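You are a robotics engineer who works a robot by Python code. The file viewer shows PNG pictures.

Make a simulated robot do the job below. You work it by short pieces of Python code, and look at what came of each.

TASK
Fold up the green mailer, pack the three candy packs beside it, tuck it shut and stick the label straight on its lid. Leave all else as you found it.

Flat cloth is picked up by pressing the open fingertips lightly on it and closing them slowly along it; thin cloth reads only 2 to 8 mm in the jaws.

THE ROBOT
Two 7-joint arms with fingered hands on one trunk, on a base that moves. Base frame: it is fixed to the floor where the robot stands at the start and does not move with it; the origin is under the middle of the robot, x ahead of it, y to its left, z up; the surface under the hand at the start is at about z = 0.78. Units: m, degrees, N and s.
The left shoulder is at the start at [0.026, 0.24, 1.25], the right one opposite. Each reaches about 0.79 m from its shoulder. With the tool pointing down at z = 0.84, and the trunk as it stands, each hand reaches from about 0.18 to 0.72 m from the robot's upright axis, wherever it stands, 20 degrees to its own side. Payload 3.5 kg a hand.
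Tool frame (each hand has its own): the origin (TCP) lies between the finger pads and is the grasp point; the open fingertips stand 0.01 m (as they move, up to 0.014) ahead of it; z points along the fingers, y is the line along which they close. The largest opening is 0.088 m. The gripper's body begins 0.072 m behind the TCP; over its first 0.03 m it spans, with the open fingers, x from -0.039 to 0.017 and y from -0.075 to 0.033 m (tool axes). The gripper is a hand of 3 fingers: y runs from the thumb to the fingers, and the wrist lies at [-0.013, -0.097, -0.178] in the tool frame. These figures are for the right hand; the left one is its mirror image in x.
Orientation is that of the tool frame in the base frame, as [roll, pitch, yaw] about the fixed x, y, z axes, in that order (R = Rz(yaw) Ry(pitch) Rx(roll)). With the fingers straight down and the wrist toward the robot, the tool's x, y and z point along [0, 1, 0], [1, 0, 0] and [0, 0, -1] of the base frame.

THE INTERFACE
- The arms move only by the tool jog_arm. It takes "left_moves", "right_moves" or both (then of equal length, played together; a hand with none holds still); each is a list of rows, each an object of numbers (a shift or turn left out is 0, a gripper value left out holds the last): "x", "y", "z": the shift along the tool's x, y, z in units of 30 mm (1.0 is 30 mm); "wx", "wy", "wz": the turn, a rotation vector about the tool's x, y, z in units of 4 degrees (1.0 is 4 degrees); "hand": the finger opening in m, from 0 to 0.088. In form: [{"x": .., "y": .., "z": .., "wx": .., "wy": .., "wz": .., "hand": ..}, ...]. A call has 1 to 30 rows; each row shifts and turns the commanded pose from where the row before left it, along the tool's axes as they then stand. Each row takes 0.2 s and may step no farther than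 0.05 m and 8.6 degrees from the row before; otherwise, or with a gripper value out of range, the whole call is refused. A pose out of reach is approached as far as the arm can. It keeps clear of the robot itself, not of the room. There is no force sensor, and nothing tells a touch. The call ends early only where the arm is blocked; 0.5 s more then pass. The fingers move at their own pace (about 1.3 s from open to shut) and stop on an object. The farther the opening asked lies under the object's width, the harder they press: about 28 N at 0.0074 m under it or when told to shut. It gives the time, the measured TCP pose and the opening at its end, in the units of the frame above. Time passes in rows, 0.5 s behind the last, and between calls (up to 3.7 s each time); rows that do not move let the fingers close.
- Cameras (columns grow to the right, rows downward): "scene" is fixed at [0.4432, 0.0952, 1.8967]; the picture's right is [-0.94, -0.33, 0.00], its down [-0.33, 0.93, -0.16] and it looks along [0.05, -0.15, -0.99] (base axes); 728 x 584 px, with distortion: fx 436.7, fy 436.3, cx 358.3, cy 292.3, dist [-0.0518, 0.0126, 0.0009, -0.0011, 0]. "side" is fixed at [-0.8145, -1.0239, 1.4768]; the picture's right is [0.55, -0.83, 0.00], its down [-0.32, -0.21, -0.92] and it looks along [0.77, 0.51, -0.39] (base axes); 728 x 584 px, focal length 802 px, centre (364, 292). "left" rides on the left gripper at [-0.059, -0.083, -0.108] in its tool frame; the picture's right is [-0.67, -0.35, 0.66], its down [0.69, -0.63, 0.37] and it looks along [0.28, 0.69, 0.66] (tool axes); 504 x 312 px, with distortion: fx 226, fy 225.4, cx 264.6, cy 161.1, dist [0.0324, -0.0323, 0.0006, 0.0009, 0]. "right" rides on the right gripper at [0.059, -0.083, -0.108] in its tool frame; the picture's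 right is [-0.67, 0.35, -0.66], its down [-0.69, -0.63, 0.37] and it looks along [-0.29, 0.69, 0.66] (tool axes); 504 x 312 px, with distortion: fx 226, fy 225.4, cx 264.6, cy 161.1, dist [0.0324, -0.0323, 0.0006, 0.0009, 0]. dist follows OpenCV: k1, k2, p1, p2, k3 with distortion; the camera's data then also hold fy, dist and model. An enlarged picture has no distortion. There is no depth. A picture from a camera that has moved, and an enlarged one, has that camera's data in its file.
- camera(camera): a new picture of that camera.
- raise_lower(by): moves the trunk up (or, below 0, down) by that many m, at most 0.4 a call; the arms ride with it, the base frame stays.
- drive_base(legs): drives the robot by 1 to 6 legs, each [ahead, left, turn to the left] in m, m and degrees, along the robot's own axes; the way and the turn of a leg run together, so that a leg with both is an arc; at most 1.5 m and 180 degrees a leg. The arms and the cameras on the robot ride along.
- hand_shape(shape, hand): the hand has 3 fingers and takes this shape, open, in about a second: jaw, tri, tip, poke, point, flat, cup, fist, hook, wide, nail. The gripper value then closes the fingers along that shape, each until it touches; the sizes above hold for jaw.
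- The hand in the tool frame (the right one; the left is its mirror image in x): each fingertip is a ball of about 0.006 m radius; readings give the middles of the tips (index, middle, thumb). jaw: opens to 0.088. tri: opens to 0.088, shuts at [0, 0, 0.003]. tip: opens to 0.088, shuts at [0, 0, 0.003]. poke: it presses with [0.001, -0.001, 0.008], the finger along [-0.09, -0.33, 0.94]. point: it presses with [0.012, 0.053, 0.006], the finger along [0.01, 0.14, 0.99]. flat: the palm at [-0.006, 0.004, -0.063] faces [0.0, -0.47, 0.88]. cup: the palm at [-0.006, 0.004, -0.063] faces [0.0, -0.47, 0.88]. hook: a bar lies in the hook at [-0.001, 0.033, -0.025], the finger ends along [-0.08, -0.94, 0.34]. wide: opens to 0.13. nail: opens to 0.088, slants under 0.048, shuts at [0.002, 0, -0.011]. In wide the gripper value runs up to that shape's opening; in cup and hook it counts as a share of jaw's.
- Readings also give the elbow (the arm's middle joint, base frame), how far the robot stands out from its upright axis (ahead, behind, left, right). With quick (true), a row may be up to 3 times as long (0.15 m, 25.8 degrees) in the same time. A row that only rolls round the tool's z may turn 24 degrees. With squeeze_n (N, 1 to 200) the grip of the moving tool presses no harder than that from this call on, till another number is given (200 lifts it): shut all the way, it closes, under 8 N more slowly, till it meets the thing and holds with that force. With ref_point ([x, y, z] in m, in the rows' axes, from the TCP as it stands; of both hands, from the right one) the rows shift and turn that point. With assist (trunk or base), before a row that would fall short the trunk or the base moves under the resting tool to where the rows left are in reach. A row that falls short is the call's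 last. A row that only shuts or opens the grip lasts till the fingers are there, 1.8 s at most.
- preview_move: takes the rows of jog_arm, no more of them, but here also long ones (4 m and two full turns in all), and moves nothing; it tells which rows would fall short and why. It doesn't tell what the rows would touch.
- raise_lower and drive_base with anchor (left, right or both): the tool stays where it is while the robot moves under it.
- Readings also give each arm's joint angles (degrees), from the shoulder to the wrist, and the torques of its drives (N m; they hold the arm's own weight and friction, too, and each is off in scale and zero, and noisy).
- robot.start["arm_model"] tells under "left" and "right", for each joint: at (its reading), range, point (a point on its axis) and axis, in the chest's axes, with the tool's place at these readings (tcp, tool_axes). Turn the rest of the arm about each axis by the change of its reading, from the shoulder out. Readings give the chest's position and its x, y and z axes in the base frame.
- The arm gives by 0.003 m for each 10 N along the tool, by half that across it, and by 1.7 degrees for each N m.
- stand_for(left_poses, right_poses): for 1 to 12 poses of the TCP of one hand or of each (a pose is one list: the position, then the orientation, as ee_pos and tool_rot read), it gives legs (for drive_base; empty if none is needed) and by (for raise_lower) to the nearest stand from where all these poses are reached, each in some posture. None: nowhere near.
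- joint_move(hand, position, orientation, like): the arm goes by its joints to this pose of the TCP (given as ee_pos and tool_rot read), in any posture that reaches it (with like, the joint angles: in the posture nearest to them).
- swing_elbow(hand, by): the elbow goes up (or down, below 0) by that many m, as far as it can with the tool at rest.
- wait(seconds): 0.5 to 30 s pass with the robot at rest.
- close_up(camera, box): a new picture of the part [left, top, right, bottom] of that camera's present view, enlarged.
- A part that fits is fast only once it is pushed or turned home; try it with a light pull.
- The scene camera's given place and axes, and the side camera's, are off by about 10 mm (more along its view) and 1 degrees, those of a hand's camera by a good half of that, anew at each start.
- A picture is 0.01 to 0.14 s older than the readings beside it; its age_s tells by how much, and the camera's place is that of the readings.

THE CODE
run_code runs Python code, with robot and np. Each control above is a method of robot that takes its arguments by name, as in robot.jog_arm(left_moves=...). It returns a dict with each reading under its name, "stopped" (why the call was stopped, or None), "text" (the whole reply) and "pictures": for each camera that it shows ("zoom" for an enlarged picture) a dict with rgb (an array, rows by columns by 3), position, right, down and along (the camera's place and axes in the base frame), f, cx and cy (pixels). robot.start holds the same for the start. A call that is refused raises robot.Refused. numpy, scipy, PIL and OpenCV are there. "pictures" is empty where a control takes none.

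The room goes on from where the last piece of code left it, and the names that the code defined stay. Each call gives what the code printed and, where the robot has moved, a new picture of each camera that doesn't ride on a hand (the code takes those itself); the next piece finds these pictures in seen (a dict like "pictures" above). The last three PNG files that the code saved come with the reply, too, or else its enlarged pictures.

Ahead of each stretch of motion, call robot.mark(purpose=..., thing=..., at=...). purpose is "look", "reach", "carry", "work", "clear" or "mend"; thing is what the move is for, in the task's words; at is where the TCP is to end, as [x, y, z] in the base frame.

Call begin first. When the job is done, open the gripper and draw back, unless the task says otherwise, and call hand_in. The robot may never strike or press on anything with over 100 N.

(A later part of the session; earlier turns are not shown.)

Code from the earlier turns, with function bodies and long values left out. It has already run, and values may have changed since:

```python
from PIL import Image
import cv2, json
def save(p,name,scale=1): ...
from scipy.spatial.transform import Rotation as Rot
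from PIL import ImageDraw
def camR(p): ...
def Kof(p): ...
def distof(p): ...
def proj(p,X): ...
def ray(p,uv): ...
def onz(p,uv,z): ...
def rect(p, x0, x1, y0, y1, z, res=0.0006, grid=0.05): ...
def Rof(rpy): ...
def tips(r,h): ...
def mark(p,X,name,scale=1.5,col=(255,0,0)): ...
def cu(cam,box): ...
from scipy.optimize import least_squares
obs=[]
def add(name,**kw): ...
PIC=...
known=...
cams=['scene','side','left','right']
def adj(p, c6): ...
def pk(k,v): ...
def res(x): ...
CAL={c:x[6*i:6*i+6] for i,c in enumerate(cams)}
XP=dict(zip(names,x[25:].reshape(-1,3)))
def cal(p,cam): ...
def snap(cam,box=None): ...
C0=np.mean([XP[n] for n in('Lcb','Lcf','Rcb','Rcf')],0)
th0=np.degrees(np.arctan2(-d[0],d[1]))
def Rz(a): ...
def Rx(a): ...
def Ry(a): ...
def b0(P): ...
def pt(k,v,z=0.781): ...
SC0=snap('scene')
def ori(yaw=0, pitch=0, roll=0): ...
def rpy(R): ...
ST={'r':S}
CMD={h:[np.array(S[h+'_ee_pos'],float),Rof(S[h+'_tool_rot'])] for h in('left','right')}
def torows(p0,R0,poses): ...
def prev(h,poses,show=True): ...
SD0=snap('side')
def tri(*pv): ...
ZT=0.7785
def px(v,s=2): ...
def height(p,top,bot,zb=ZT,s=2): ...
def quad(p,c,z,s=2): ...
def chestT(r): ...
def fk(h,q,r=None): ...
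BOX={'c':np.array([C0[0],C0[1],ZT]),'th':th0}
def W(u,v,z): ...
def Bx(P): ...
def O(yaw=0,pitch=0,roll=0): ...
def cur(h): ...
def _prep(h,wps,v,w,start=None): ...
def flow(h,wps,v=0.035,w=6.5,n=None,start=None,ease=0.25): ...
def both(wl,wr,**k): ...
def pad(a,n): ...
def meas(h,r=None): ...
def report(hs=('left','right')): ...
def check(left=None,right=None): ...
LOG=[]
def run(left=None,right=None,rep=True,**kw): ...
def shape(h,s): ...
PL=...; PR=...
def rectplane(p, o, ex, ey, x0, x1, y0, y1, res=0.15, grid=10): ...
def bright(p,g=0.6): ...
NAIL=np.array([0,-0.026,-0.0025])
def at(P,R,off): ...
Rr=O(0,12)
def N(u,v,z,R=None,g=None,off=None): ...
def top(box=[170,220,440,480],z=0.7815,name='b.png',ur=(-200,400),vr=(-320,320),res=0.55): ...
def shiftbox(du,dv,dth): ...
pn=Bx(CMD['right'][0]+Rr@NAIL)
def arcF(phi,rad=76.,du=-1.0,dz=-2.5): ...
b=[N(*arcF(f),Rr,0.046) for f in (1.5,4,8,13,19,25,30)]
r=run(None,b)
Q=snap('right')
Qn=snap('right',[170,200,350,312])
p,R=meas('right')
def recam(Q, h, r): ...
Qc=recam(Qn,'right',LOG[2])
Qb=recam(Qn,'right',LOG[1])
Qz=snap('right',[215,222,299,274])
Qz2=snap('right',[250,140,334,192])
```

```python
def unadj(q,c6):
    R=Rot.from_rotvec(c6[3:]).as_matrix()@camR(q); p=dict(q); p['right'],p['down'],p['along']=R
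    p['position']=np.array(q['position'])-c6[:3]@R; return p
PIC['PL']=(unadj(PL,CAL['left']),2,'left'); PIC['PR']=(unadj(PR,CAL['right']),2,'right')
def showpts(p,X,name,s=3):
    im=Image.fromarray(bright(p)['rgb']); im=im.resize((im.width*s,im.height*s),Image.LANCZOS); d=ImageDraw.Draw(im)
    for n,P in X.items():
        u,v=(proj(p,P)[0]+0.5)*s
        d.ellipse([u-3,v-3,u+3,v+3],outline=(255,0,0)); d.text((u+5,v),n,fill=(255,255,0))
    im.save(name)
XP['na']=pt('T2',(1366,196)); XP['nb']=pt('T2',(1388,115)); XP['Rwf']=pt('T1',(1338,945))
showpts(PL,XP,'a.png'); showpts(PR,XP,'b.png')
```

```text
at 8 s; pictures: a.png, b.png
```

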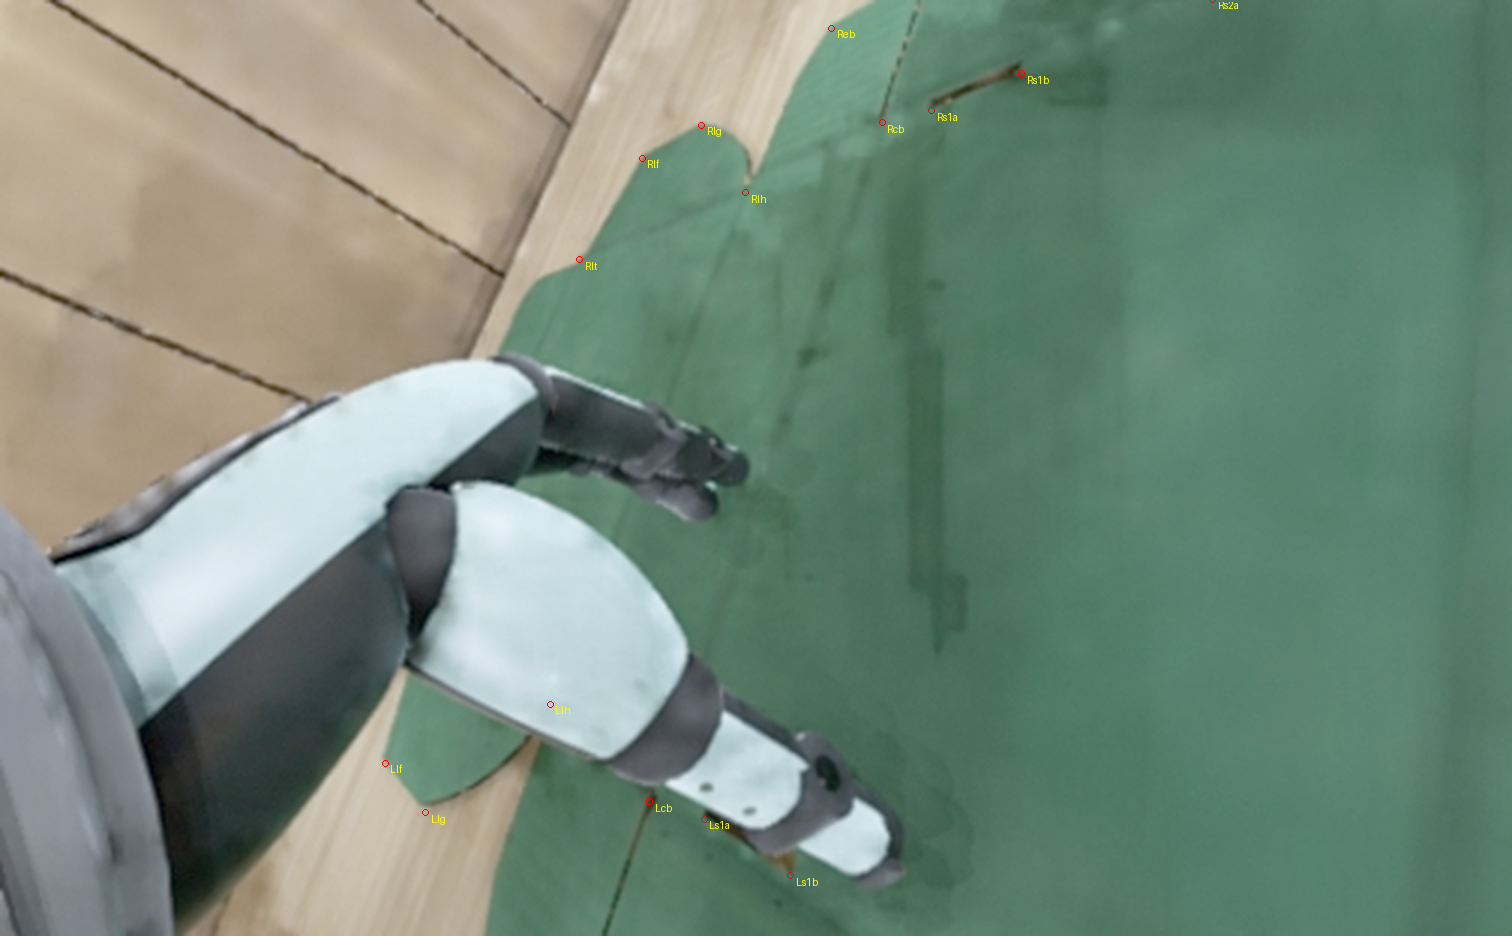

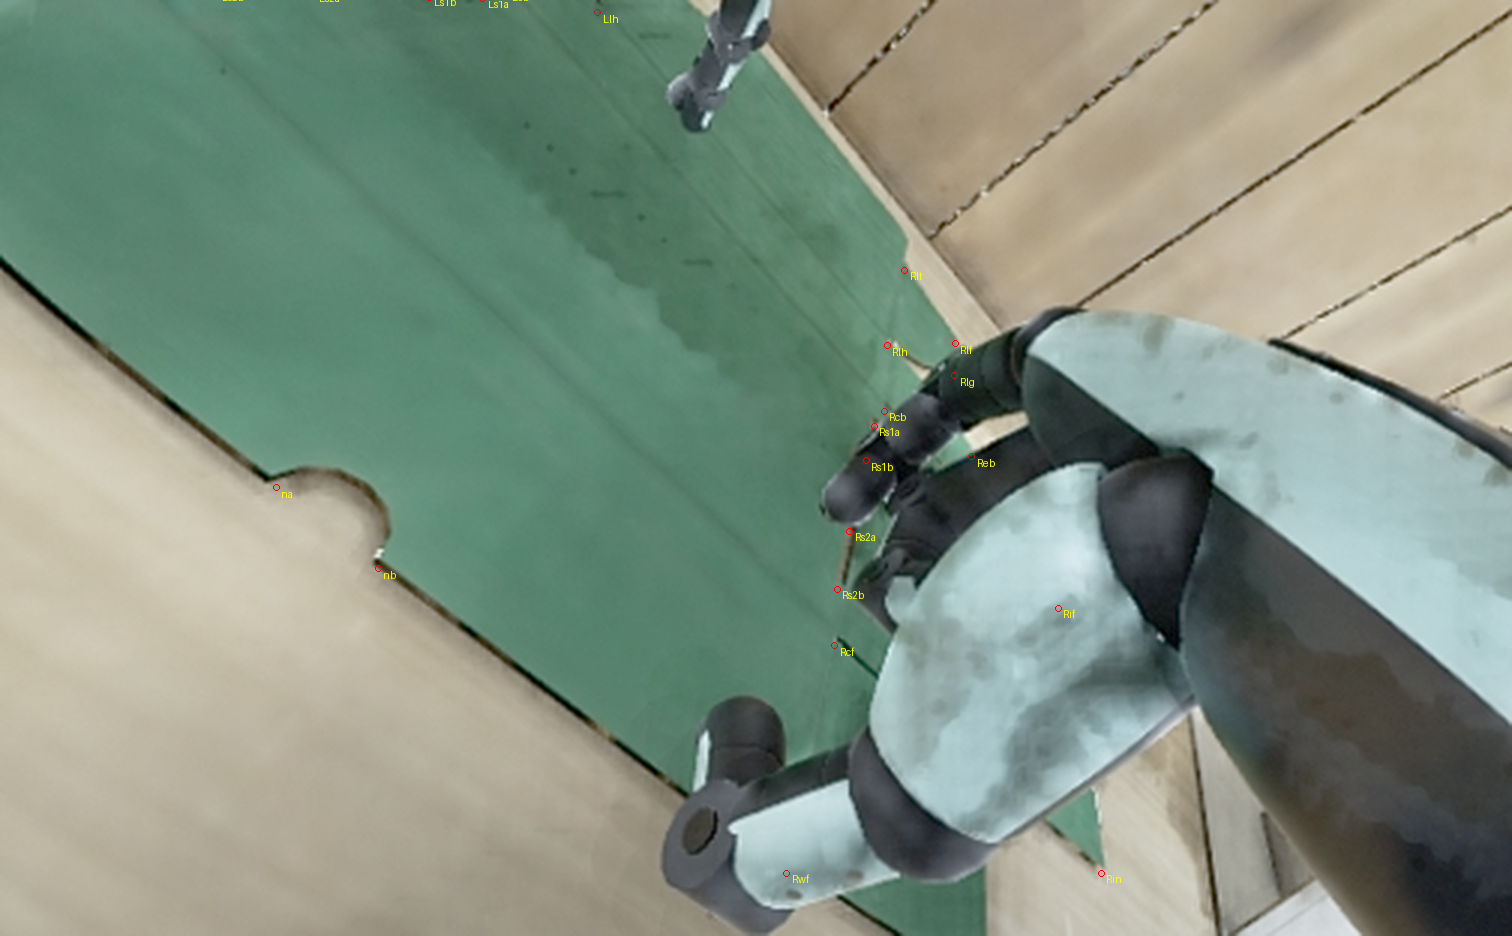

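```python
PIC['PL']=(PIC['PL'][0],3,'left'); PIC['PR']=(PIC['PR'][0],3,'right')
add('Rs1a',PL=(932,104)); add('Rs1b',PL=(1022,67)); add('Rcb',PL=(883,118)); add('Rlh',PL=(749,187),PR=(892,341)); add('Rlg',PL=(706,124)); add('Rlf',PL=(644,157)); add('Lcb',PL=(652,793)); add('Llg',PL=(425,803)); add('Llf',PL=(386,755))
add('na',T2=(1366,196),PR=(269,477)); add('nb',T2=(1388,115),PR=(376,557)); add('Rcf',PR=(838,639)); add('Rin',PR=(1104,861)); add('Rs2b',PR=(844,583)); add('Rlt',PR=(906,265))
names=sorted(set(o[0] for o in obs))
tl=tips(LOG[0],'left'); 
known2=known+[(tl[1],'PR',(686,97),5),(tl[0],'PR',(697,117),5)]
def res(x):
    C={c:x[6*i:6*i+6] for i,c in enumerate(cams)}; zt=x[24]; E={k:x[25+6*i:31+6*i] for i,k in enumerate(['H1','H2','PL','PR'])}; X=x[49:].reshape(-1,3)
    P={k:adj(v[0],C[v[2]]+E.get(k,0)) for k,v in PIC.items()}
    r=[]
    for n,k,v in obs: r+=list((proj(P[k],X[names.index(n)])[0]-pk(k,v))*PIC[k][1]/1.7)
    for Xk,k,v,s in known2: r+=list((proj(P[k],Xk)[0]-pk(k,v))*PIC[k][1]/(s*1.3))
    for c in cams:
        s=1 if c in('scene','side') else 0.6
        r+=list(C[c]/(s*np.array([.007,.007,.012,.012,.012,.012])))
    for k in E: r+=list(E[k]/np.array([.0005]*3+[.002]*3))
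    r+=list((X[:,2]-zt)/0.0004); r.append((zt-0.7820)/0.0007)
    return np.array(r)
sol=least_squares(res,np.r_[np.concatenate([CAL[c] for c in cams]),0.782,np.zeros(24),np.array([XP[n] for n in names]).ravel()],x_scale=0.01)
x=sol.x; CALold=CAL; CAL={c:x[6*i:6*i+6] for i,c in enumerate(cams)}
for c in cams: print(c,np.round(CAL[c][:3]*1000,1),np.round(np.degrees(CAL[c][3:]),2))
print('z',x[24],'rms',np.sqrt(np.mean(sol.fun**2)), np.round(x[25:49].reshape(4,6)*1000,1))
XP=dict(zip(names,x[49:].reshape(-1,3)))
C0n=np.mean([XP[n] for n in('Lcb','Lcf','Rcb','Rcf')],0); d=(XP['Lif']+XP['Lin']-XP['Rif']-XP['Rin']); thn=np.degrees(np.arctan2(-d[0],d[1])); print(C0n-C0,thn-th0)
MP={n:((XP[n]-C0n)@Rz(thn))*1000 for n in names}
print({n:np.round(v[:2],1).tolist() for n,v in MP.items()})
print(np.round(sol.fun[2*len(obs):2*len(obs)+2*len(known2)].reshape(-1,2),1).tolist())
Qn=snap('right',[170,200,350,312]); Qc=recam(Qn,'right',LOG[2]); Qb=recam(Qn,'right',LOG[1])
print('contact: bottom edge',Bx(onz(Qc,px([(112,0),(453,280),(975,688)],2.5),x[24]-0.0028)))
print('contact: top edge',Bx(onz(Qc,px([(160,0),(468,253),(1000,665)],2.5),x[24])))
T=top(z=x[24])
```

```text
scene [ 1.5  1.1 -6.4] [-1.13 -0.07  0.42]
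side [ 1.2 -0.9  8.7] [0.61 0.12 0.43]
left [ 6.2 -1.3 -3.1] [ 0.09 -0.05 -0.3 ]
right [ 4.1  1.1 14.1] [-0.34 -0.44  0.46]
z 0.7820804114125365 rms 0.5955483433026226 [[ 0.1 -0.3 -0.1  1.3 -0.2 -0.1]
 [ 0.1 -0.4 -0.   2.4  1.1 -0.2]
 [-0.1  0.4  0.  -2.3 -1.2 -0.2]
 [-0.1  0.3  0.2 -1.8 -0.4  0.7]]
[-0.00064284  0.00026824  0.00121144] 0.02112741193892198
{'Lcb': [83.9, 123.8], 'Lcf': [-83.7, 123.9], 'Leb': [138.8, 199.8], 'Lef': [-138.7, 200.0], 'Lef2': [-151.3, 175.5], 'Lif': [75.9, 280.4], 'Lin': [-75.7, 280.6], 'Llf': [287.0, 179.6], 'Llg': [227.2, 180.1], 'Llh': [159.2, 115.8], 'Ls1a': [60.0, 119.5], 'Ls1b': [26.6, 119.3], 'Ls2a': [-26.4, 119.6], 'Ls2b': [-60.0, 119.6], 'Lwf': [-156.5, 123.5], 'Rcb': [83.4, -124.0], 'Rcf': [-83.6, -123.7], 'Reb': [138.4, -200.1], 'Ref': [-139.4, -200.0], 'Rif': [75.3, -280.9], 'Rin': [-75.1, -279.8], 'Rlf': [286.8, -180.6], 'Rlg': [226.9, -181.1], 'Rlh': [158.4, -116.2], 'Rlt': [316.9, -115.6], 'Rs1a': [59.7, -119.5], 'Rs1b': [26.1, -119.3], 'Rs2a': [-26.8, -119.3], 'Rs2b': [-60.7, -119.5], 'na': [-156.9, 11.7], 'nb': [-157.1, -10.4]}
[[-0.1, 1.1], [-0.0, 0.1], [1.6, -2.3], [-0.4, -0.9], [0.2, 0.5], [-0.5, -0.1], [0.3, 0.7], [0.4, 0.4], [-0.9, -1.7], [0.2, -0.5], [1.3, -0.4], [0.9, 0.0], [1.4, 0.1], [0.3, -0.1], [-1.0, 0.1], [-0.8, 0.3]]
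contact: bottom edge [[-156.44029664  -33.84693301    0.78041141]
 [-157.16672418  -65.75761405    0.78041141]
 [-156.95333323 -126.25561038    0.78041141]]
contact: top edge [[-156.24195378  -35.9074347     3.58041141]
 [-156.71686999  -64.58157779    3.58041141]
 [-155.77679975 -125.91332241    3.58041141]]
at 8 s; pictures: b.png
```

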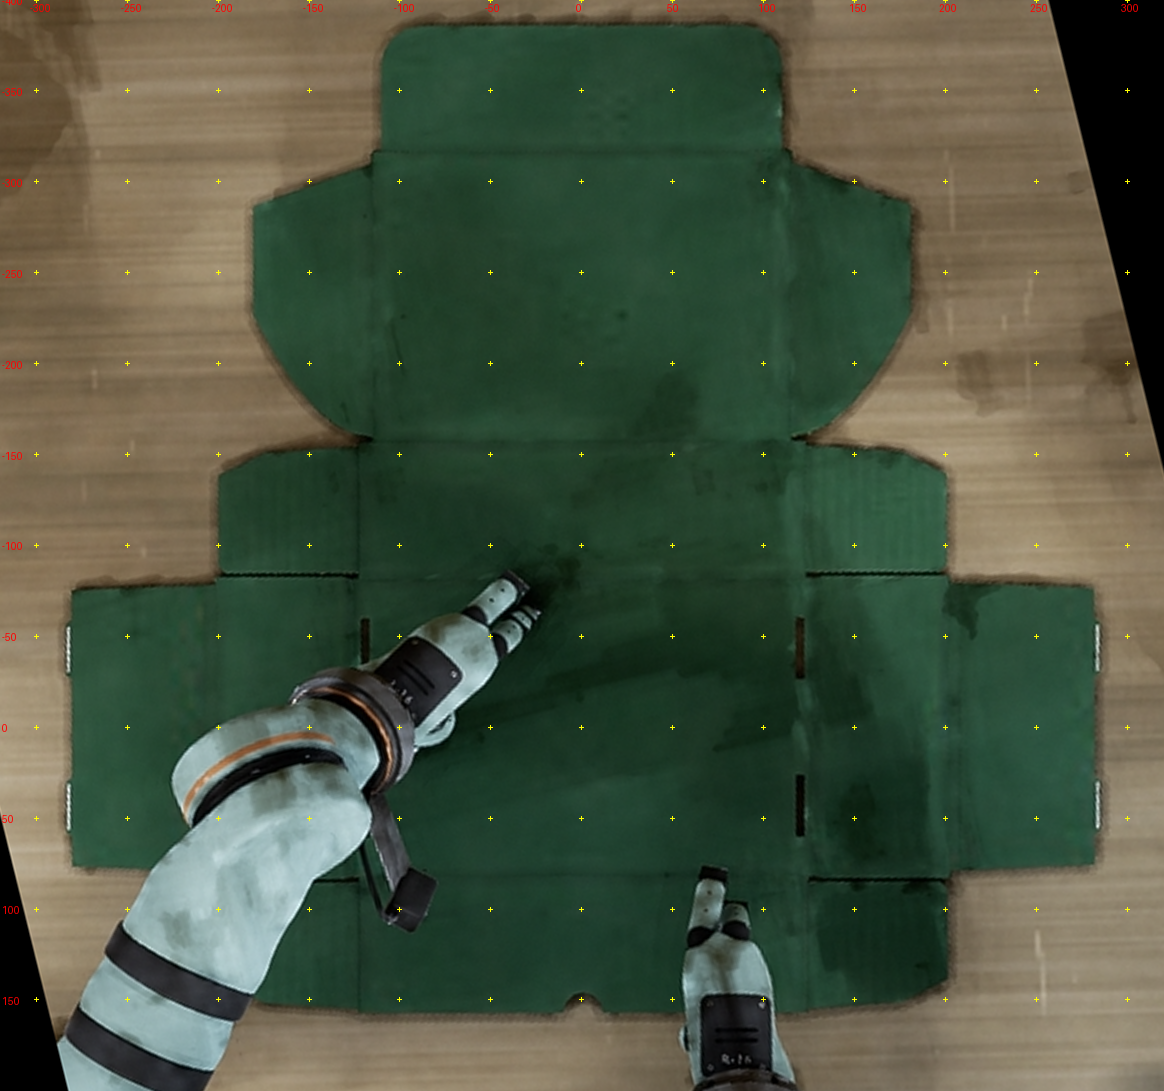

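```python
ZT=0.7793; BOX['c'][2]=ZT; shiftbox(-0.5,0,0)
TH=np.array([0,-0.0295,-0.011]); R6=O(0,6)
def T_(u,v,z,R,g=0.046): return (at(W(u,v,z),R,TH),R,g)
pl=CMD['left'][0]-[0,0,0.003]
b=flow('right',[T_(-172,-40,22,R6),T_(-173,-35,7.5,R6)],v=0.014,ease=0.4)
a=flow('left',[(pl,None)],n=len(b))
b+= [T_(-171.5,-35,5,R6),T_(-168,-35,4.5,R6),T_(-164,-35,4.5,R6),T_(-160.5,-35,4.5,R6)]
print(check(a,b))
robot.mark(purpose='mend',thing='green mailer, front wall',at=list(b[-1][0]))
r=run(a,b); print(r['left_fingertips'],r['right_fingertips'])
Q=snap('right',[130,170,350,312]); save(bright(Q),'a.png',2.5)
T=top(z=0.7821)
```

```text
True
left tcp [21.9 64.9 12.5] err [-0.8 -3.3  7.8] [-0.8 -1.1  0.2] open 0.0811 tips [[55.4, 29.4, 11.8], [66.2, 38.8, 11.1], [-16.0, 97.6, 10.0]]
   q [22.2, 23.5, -22.9, 80.2, 55.2, -61.1, 0.7] tau [3.97, 2.76, -0.12, 0.54, 0.05, -1.27, -0.03] elbow [0.157, 0.3411, 0.9937]
right tcp [-132.7  -36.2   -0.7] err [-2.6 -1.2  2.7] [ 0.1 -0.2  0.1] open 0.0459 tips [[-106.3, -36.6, 12.6], [-139.6, -43.7, 38.3], [-163.5, -36.5, 6.3]]
   q [18.9, 3.1, -61.5, 88.2, 1.5, -86.6, 92.2] tau [6.75, -2.95, 2.72, 3.18, -0.59, -0.24, 0.12] elbow [0.1233, -0.2244, 0.9604]
t 10.9 chest [-0.0168, 0.0007, 1.2504] base [-0.0015, -0.0044, 0.2]
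[[-0.0053, 0.0485, 0.0019], [0.0089, 0.0506, 0.0026], [0.0003, -0.0501, 0.0013]] [[-0.0004, 0.0276, -0.0104], [-0.0074, -0.0027, -0.0395], [-0.0003, -0.0299, -0.0103]]
at 13 s; pictures: scene, side, a.png, b.png
```

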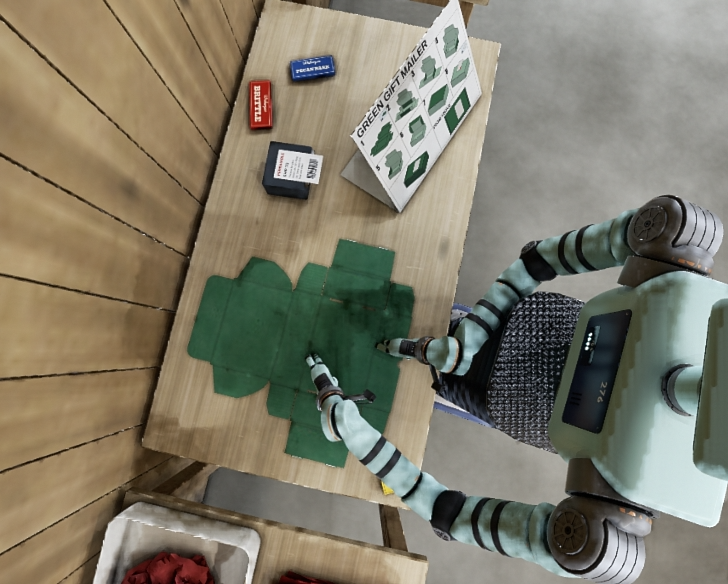

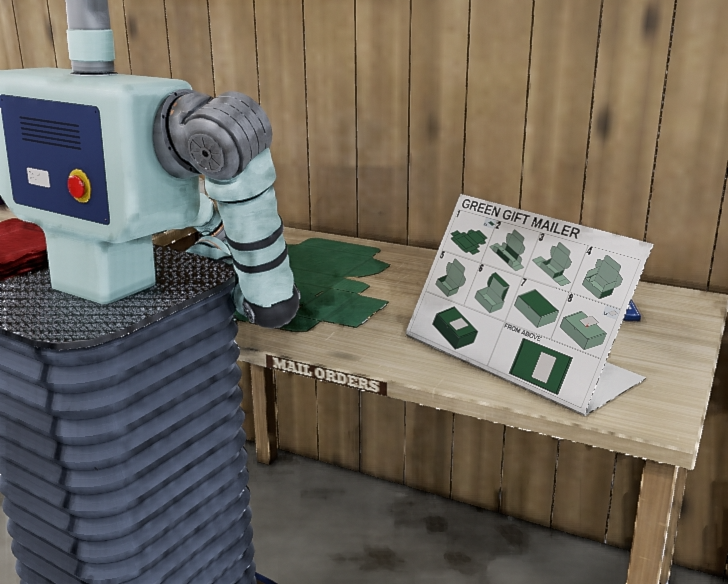

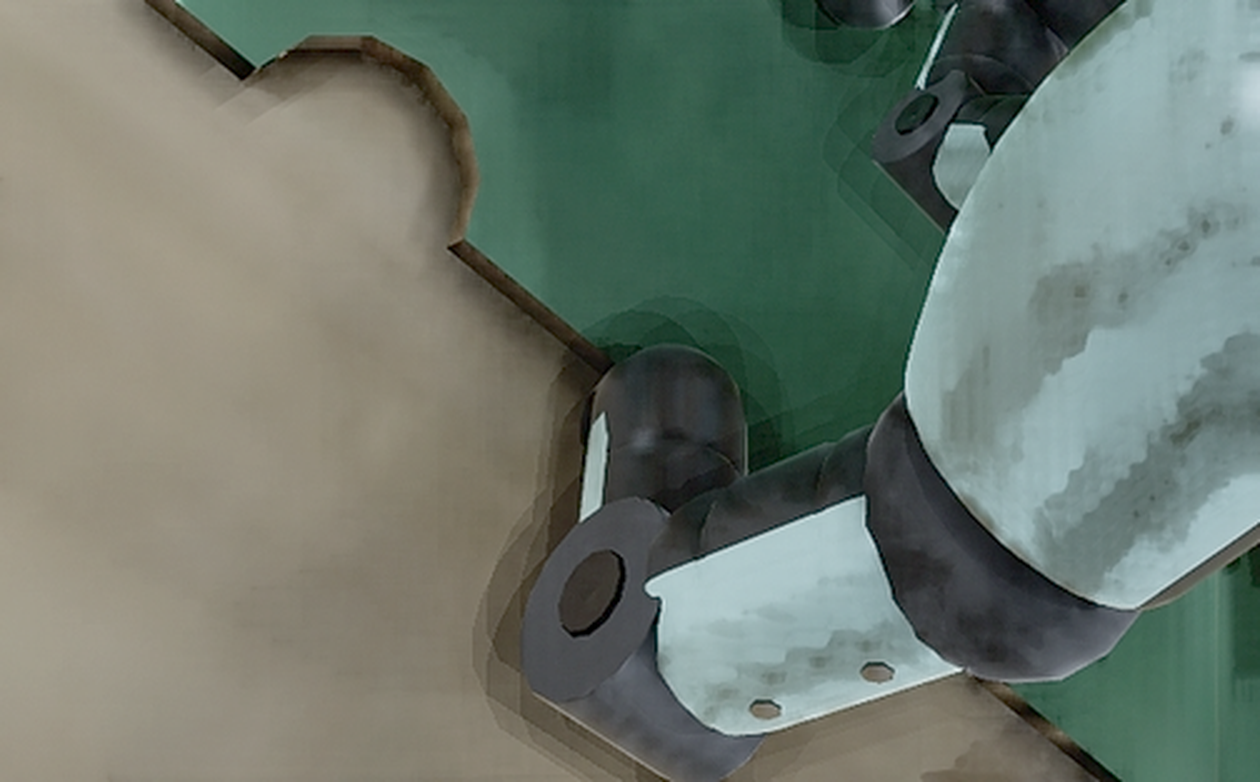

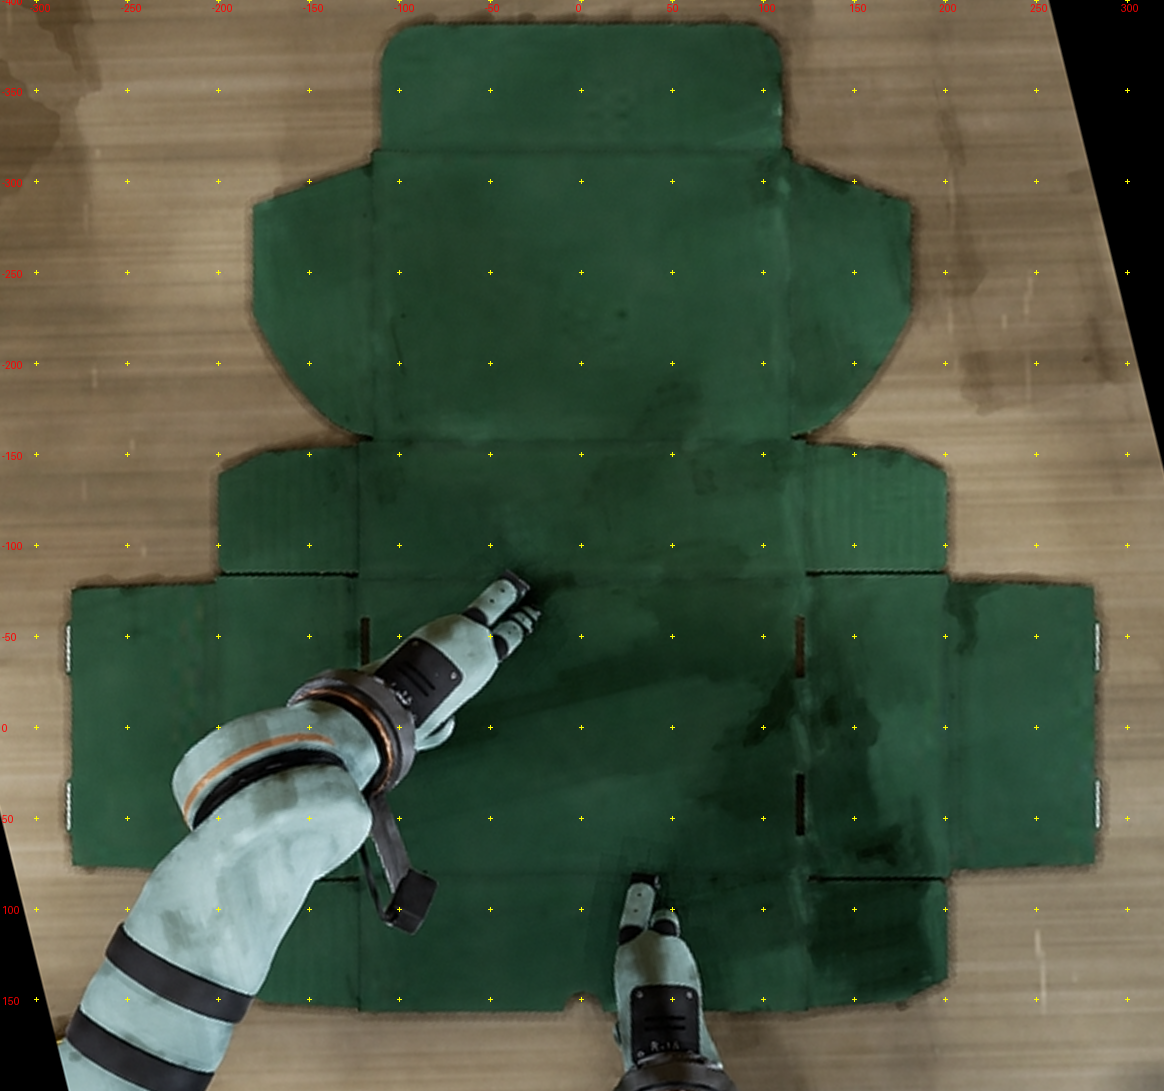

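```python
def onv(p,uv,v):
    d=ray(p,uv); o=np.array(p['position']); n=Rz(BOX['th'])[:,1]
    return Bx(o+d*((v/1000-(o-BOX['c'])@n)/(d@n))[:,None])
print(onv(Q,px((254,67),2.5),11.5),onv(Q,px((463,238),2.5),-10.6))
b=[T_(-160,-35,7,R6),T_(-159.5,-35,9.5,R6),T_(-159.3,-35,12,R6)]
robot.mark(purpose='work',thing='green mailer, front wall',at=list(b[-1][0]))
r=run(None,b); print(r['right_fingertips'])
Q=snap('right',[130,170,350,312]); save(bright(Q),'a.png',2.5)
```

```text
[[-168.2894964    11.5          20.07093756]] [[-160.13633248  -10.6           7.48749467]]
right tcp [-131.3  -35.8    3.7] err [-2.5 -0.8 -0.4] [ 0.1 -0.2  0.1] open 0.0448 tips [[-105.0, -36.2, 17.0], [-138.3, -43.3, 42.7], [-161.7, -35.8, 11.9]]
   q [18.9, 3.0, -61.0, 88.9, 1.9, -87.3, 91.6] tau [8.76, -5.66, 2.95, 4.93, -0.93, 0.04, 0.21] elbow [0.1233, -0.2244, 0.9604]
t 14.3 chest [-0.0168, 0.0003, 1.2504] base [-0.0015, -0.0044, 0.2]
[[-0.0004, 0.0276, -0.0104], [-0.0074, -0.0027, -0.0395], [0.0001, -0.0293, -0.0114]]
at 15 s; pictures: scene, side, a.png
```

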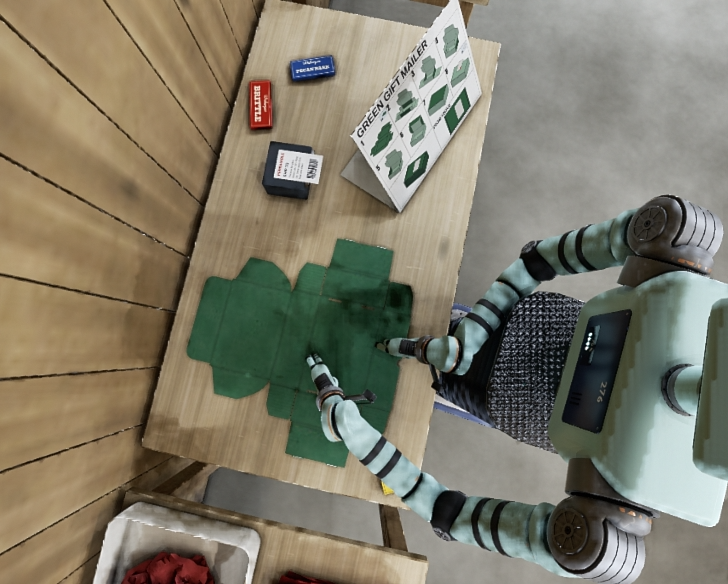

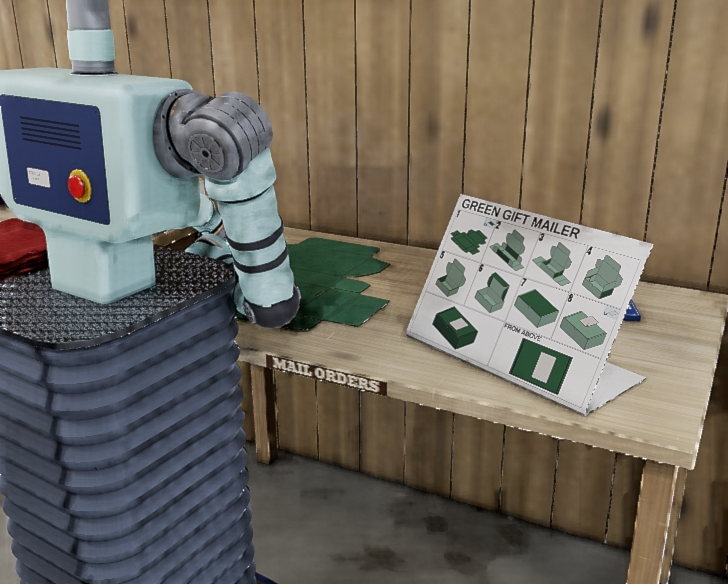

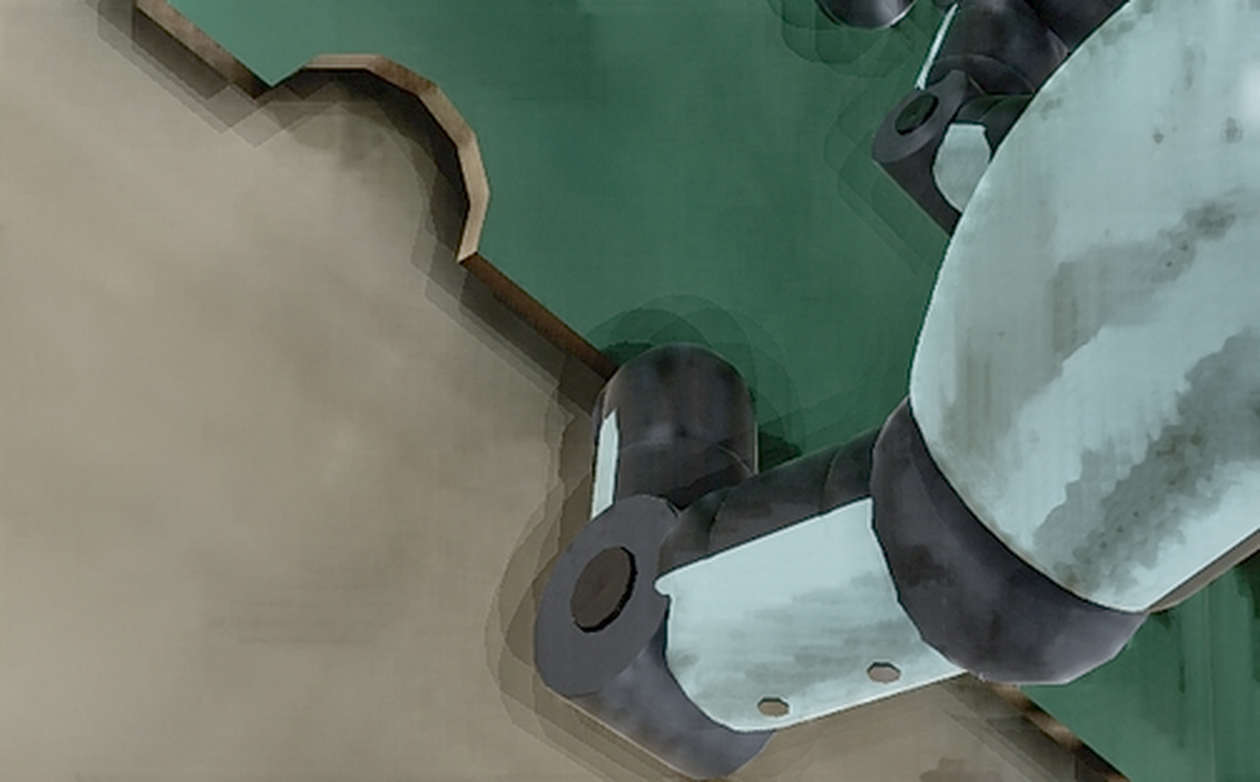

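```python
def rimg(p,z,ur,vr,res=0.4):
    us=np.arange(ur[1],ur[0],-res); vs=np.arange(vr[1],vr[0],-res); UU,VV=np.meshgrid(us,vs,indexing='ij')
    X=BOX['c']+np.c_[UU.ravel(),VV.ravel(),np.full(UU.size,z)]/1000@Rz(BOX['th']).T
    uv=proj(p,X).astype(np.float32)
    return cv2.remap(p['rgb'],uv[:,0].reshape(UU.shape),uv[:,1].reshape(UU.shape),cv2.INTER_LINEAR).astype(float),UU,VV
def boxbox(m=20,ur=(-100,100),vr=(-140,140),zs=(0,),cam='scene'):
    p=SC0 if cam=='scene' else SD0
    uv=proj(p,[W(u,v,z) for u in ur for v in vr for z in zs]); return [int(max(0,uv[:,0].min()-m)),int(max(0,uv[:,1].min()-m)),int(min(728,uv[:,0].max()+m)),int(min(584,uv[:,1].max()+m))]
def slots(which=((43.3,-119.5),(-43.3,-119.5),(43.3,119.5),(-43.3,119.5)),apply=True):
    p=snap('scene',boxbox(5)); A=[];B=[]
    for u,v in which:
        im,UU,VV=rimg(p,2.8,(u-30,u+30),(v-12,v+12))
        m=((im[...,1]-im[...,0])<6).astype(np.uint8)
        n,lab,st,_=cv2.connectedComponentsWithStats(m)
        if n<2: continue
        k=1+np.argmax(st[1:,4]); s=lab==k; L=np.ptp(UU[s]); Wd=np.ptp(VV[s])
        c=((UU[s].max()+UU[s].min())/2,VV[s].mean()); good=30<L<37 and Wd<8
        print((u,v),np.round(c,1),round(L,1),round(Wd,1),good)
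        if good: A.append((u,v)); B.append(c)
    if len(A)<2: return None
    A=np.array(A);B=np.array(B); a=A-A.mean(0); b=B-B.mean(0)
    th=np.degrees(np.arctan2((a[:,0]*b[:,1]-a[:,1]*b[:,0]).sum(),(a*b).sum())); t=B.mean(0)-Rz(th)[:2,:2]@A.mean(0)
    print('shift',np.round(t,1),round(th,2))
    if apply: shiftbox(t[0],t[1],th)
    return t,th
slots()
print(Bx(CMD['right'][0]+R6@TH), Bx(tips(ST['r'],'right')[2]))
T=top(z=0.7821)
```

```text
(43.3, -119.5) [  47.3 -119.4] 32.8 4.4 True
(-43.3, -119.5) [ -39.3 -120.6] 32.8 4.0 True
(43.3, 119.5) [ 37.1 119.2] 46.8 23.6 False
(-43.3, 119.5) [-43.1 112.4] 59.6 14.0 False
shift [ 2.4 -0.5] 0.78
[-162.12060897  -32.2509089    12.        ] [-164.51163609  -32.9691056    11.86910196]
at 17 s; pictures: b.png
```

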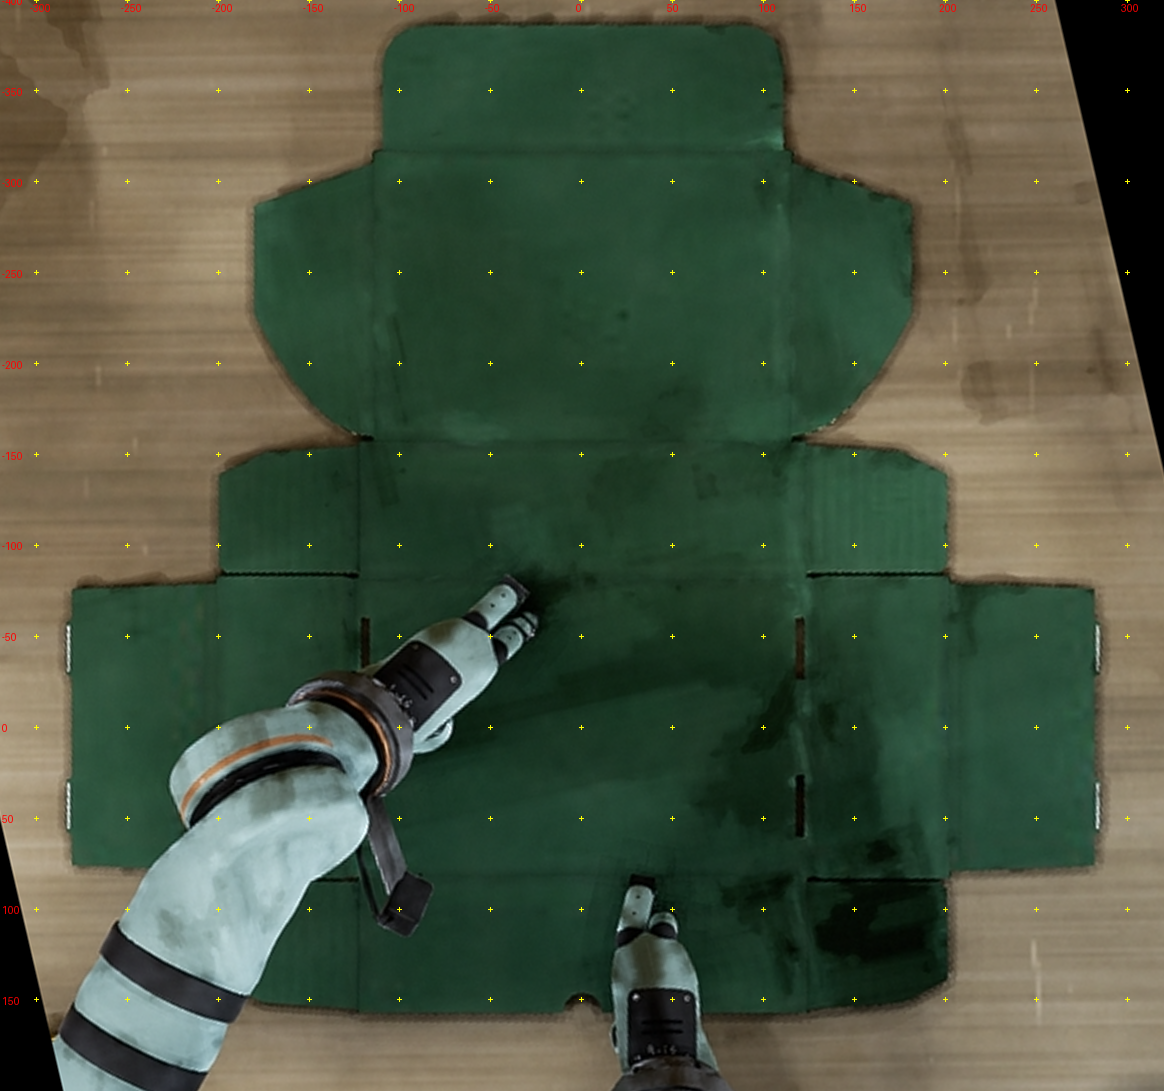

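```python
Rr=CMD['right'][1]; v0=Bx(CMD['right'][0]+Rr@TH)[1]
def arcT(a,rad): return T_(-81-rad*np.cos(np.radians(a)),v0,2+rad*np.sin(np.radians(a)),Rr)
b=[arcT(a,rad) for a,rad in((9,80.7),(13,80.2),(19,79.8),(26,79.4),(34,79),(42,78.4),(50,77.5))]
print(check(None,b))
robot.mark(purpose='work',thing='green mailer, front wall',at=list(b[-1][0]))
r=run(None,b); print(r['right_fingertips'])
Q=snap('right'); save(bright(Q),'a.png',2.5)
T=top(z=0.7821)
```

```text
True
right tcp [-102.3  -33.4   54.9] err [-2.  -0.7  1.4] [ 0.1 -0.1  0.1] open 0.0457 tips [[-76.0, -34.1, 68.2], [-109.3, -40.8, 93.9], [-132.7, -33.1, 62.5]]
   q [22.4, 1.2, -55.0, 93.1, 8.5, -94.0, 86.7] tau [7.26, -4.23, 1.8, 4.48, -0.36, -0.06, 0.15] elbow [0.1425, -0.2145, 0.9699]
t 21.5 chest [-0.0163, 0.0009, 1.2503] base [-0.0015, -0.0044, 0.2]
[[-0.0004, 0.0276, -0.0104], [-0.0074, -0.0027, -0.0395], [-0.0001, -0.0294, -0.0108]]
at 23 s; pictures: scene, side, a.png, b.png
```

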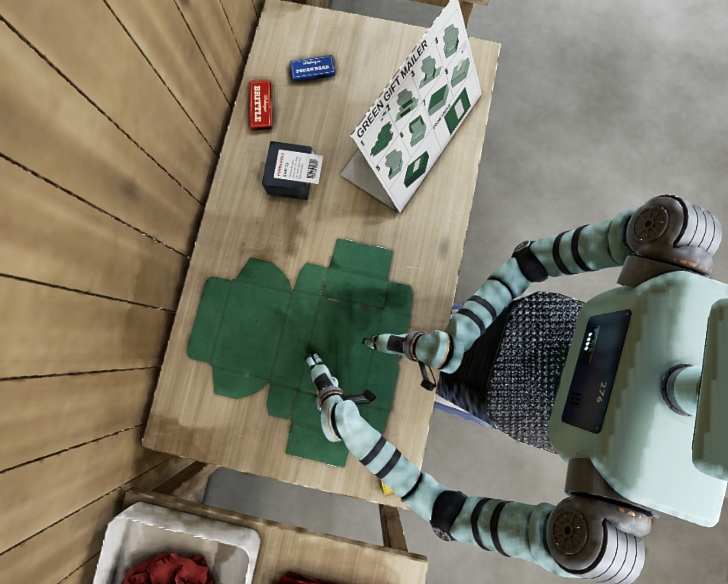

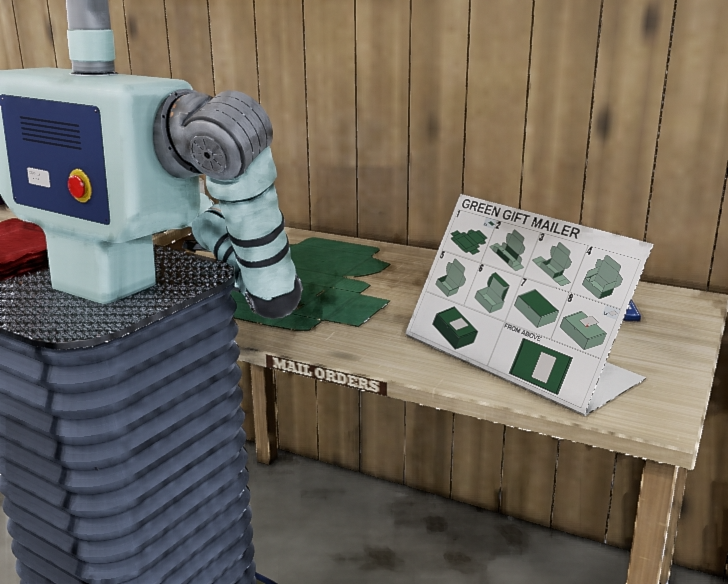

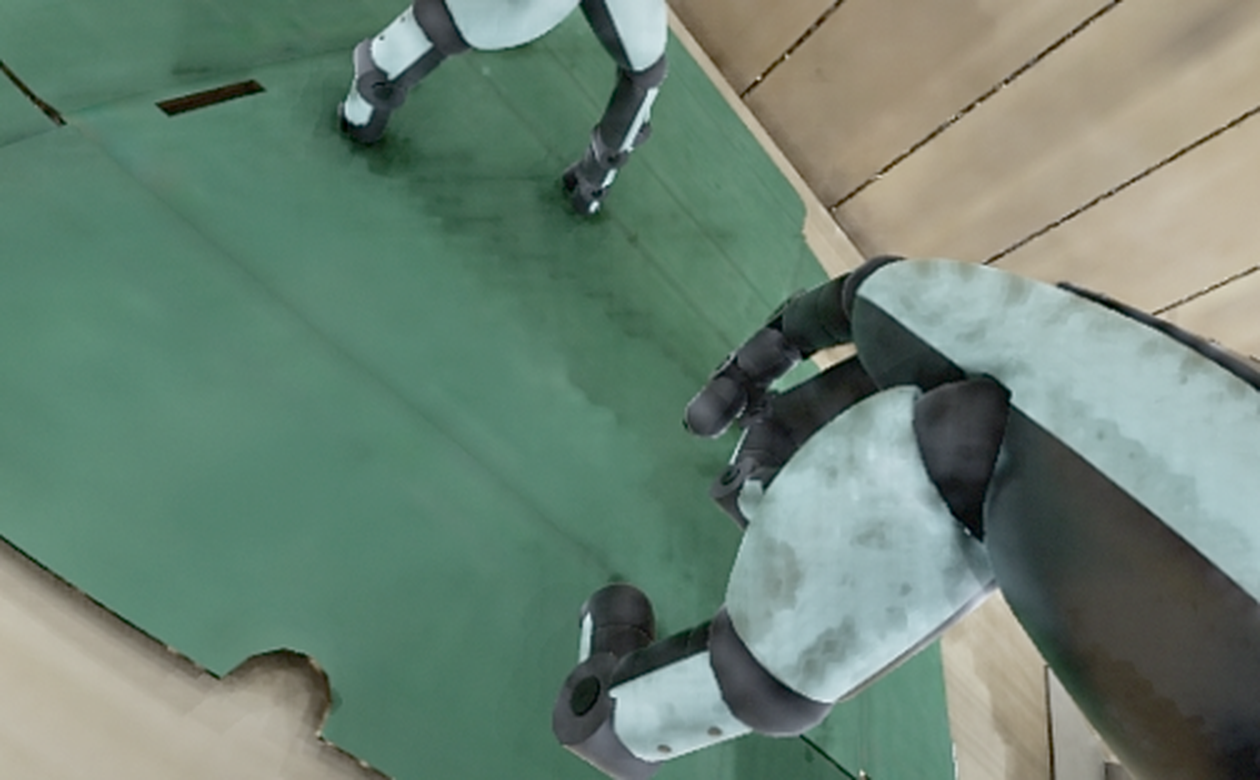

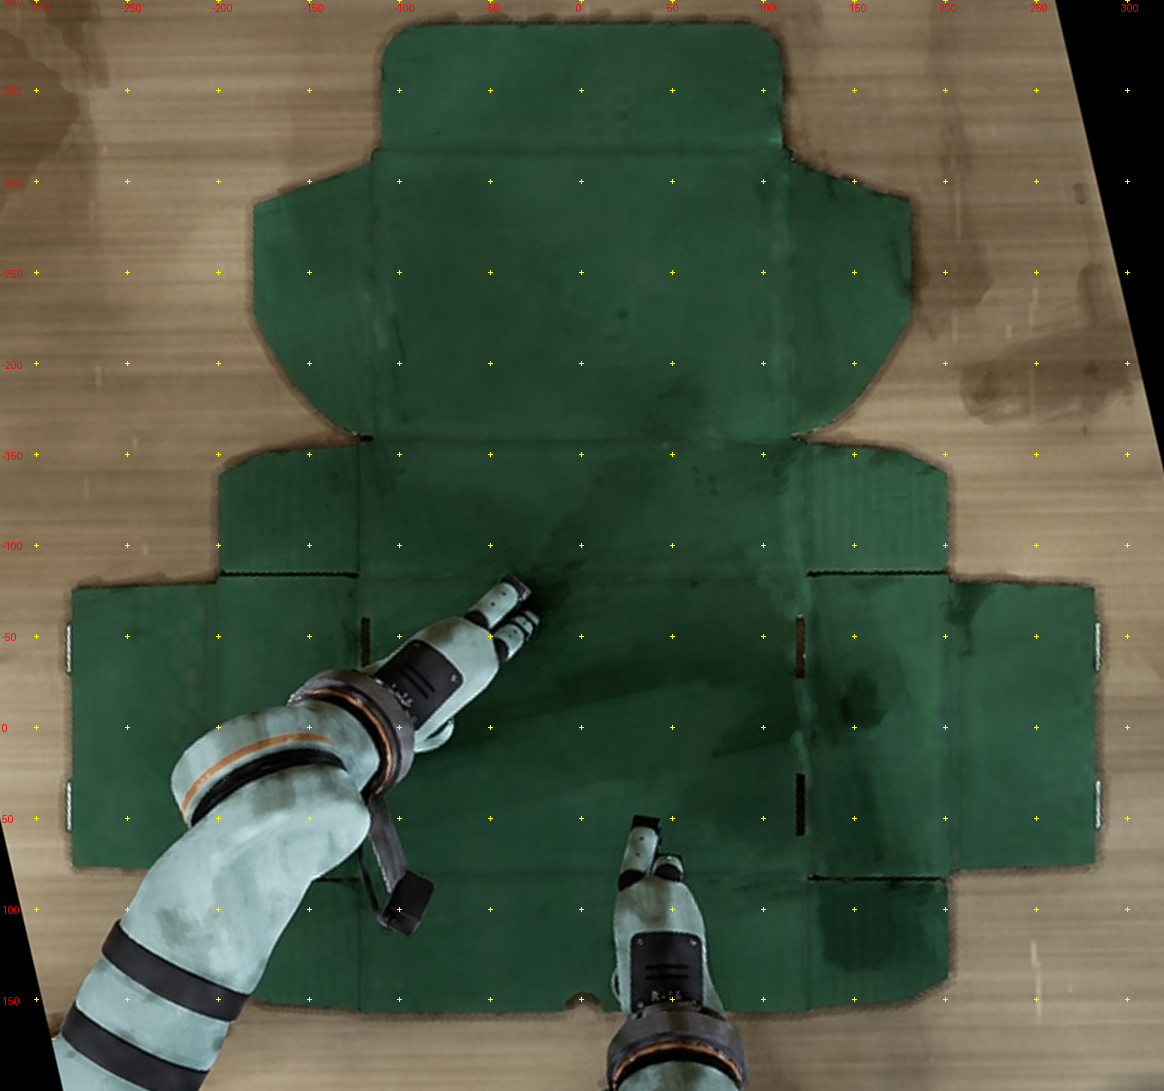

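```python
slots(which=((43.3,-119.5),(-43.3,-119.5)))
v0=-28
def arcT(a,rad,pit): return T_(-81-rad*np.cos(np.radians(a)),v0,2+rad*np.sin(np.radians(a)),O(0,pit))
b=flow('right',[T_(-166,v0,30,O(0,4)),T_(-170,v0,8,O(0,4))],v=0.018,ease=0.4)
b+=[T_(-168,v0,5.3,O(0,4)),T_(-164,v0,5,O(0,4)),T_(-161,v0,5,O(0,4)),T_(-159.6,v0,7,O(0,5))]
b+=[arcT(*x) for x in((6,78,8),(9,77.2,11),(13,76.3,14),(18,75.4,17),(24,74.5,20),(31,73.6,23),(39,72.6,25),(48,71.4,26),(58,69.5,26),(68,67,26))]
print(len(b),check(None,b))
if check(None,b):
    robot.mark(purpose='mend',thing='green mailer, front wall',at=list(b[-1][0]))
    r=run(None,b); print(r['right_fingertips'])
    Q=snap('right'); save(bright(Q),'a.png',2.5)
    T=top(z=0.7821)
```

```text
(43.3, -119.5) [  43.9 -119.6] 33.2 4.4 True
(-43.3, -119.5) [ -42.7 -119.7] 32.4 3.6 True
shift [ 0.4 -0.1] 0.09
19 True
right tcp [-77.3 -28.7  68.9] err [-2.5 -0.7  1.7] [ 0.3 -0.1  0.1] open 0.0457 tips [[-57.0, -29.1, 90.4], [-97.0, -36.3, 103.1], [-108.4, -28.8, 65.7]]
   q [25.1, 5.4, -64.8, 90.6, -13.6, -83.6, 99.5] tau [7.12, -3.66, 2.63, 4.35, -0.47, -0.29, 0.09] elbow [0.1511, -0.2328, 0.973]
t 30.6 chest [-0.0151, -0.0, 1.2508] base [-0.0015, -0.0044, 0.2]
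[[-0.0004, 0.0276, -0.0104], [-0.0074, -0.0027, -0.0395], [-0.0001, -0.0294, -0.0108]]
at 32 s; pictures: scene, side, a.png, b.png
```

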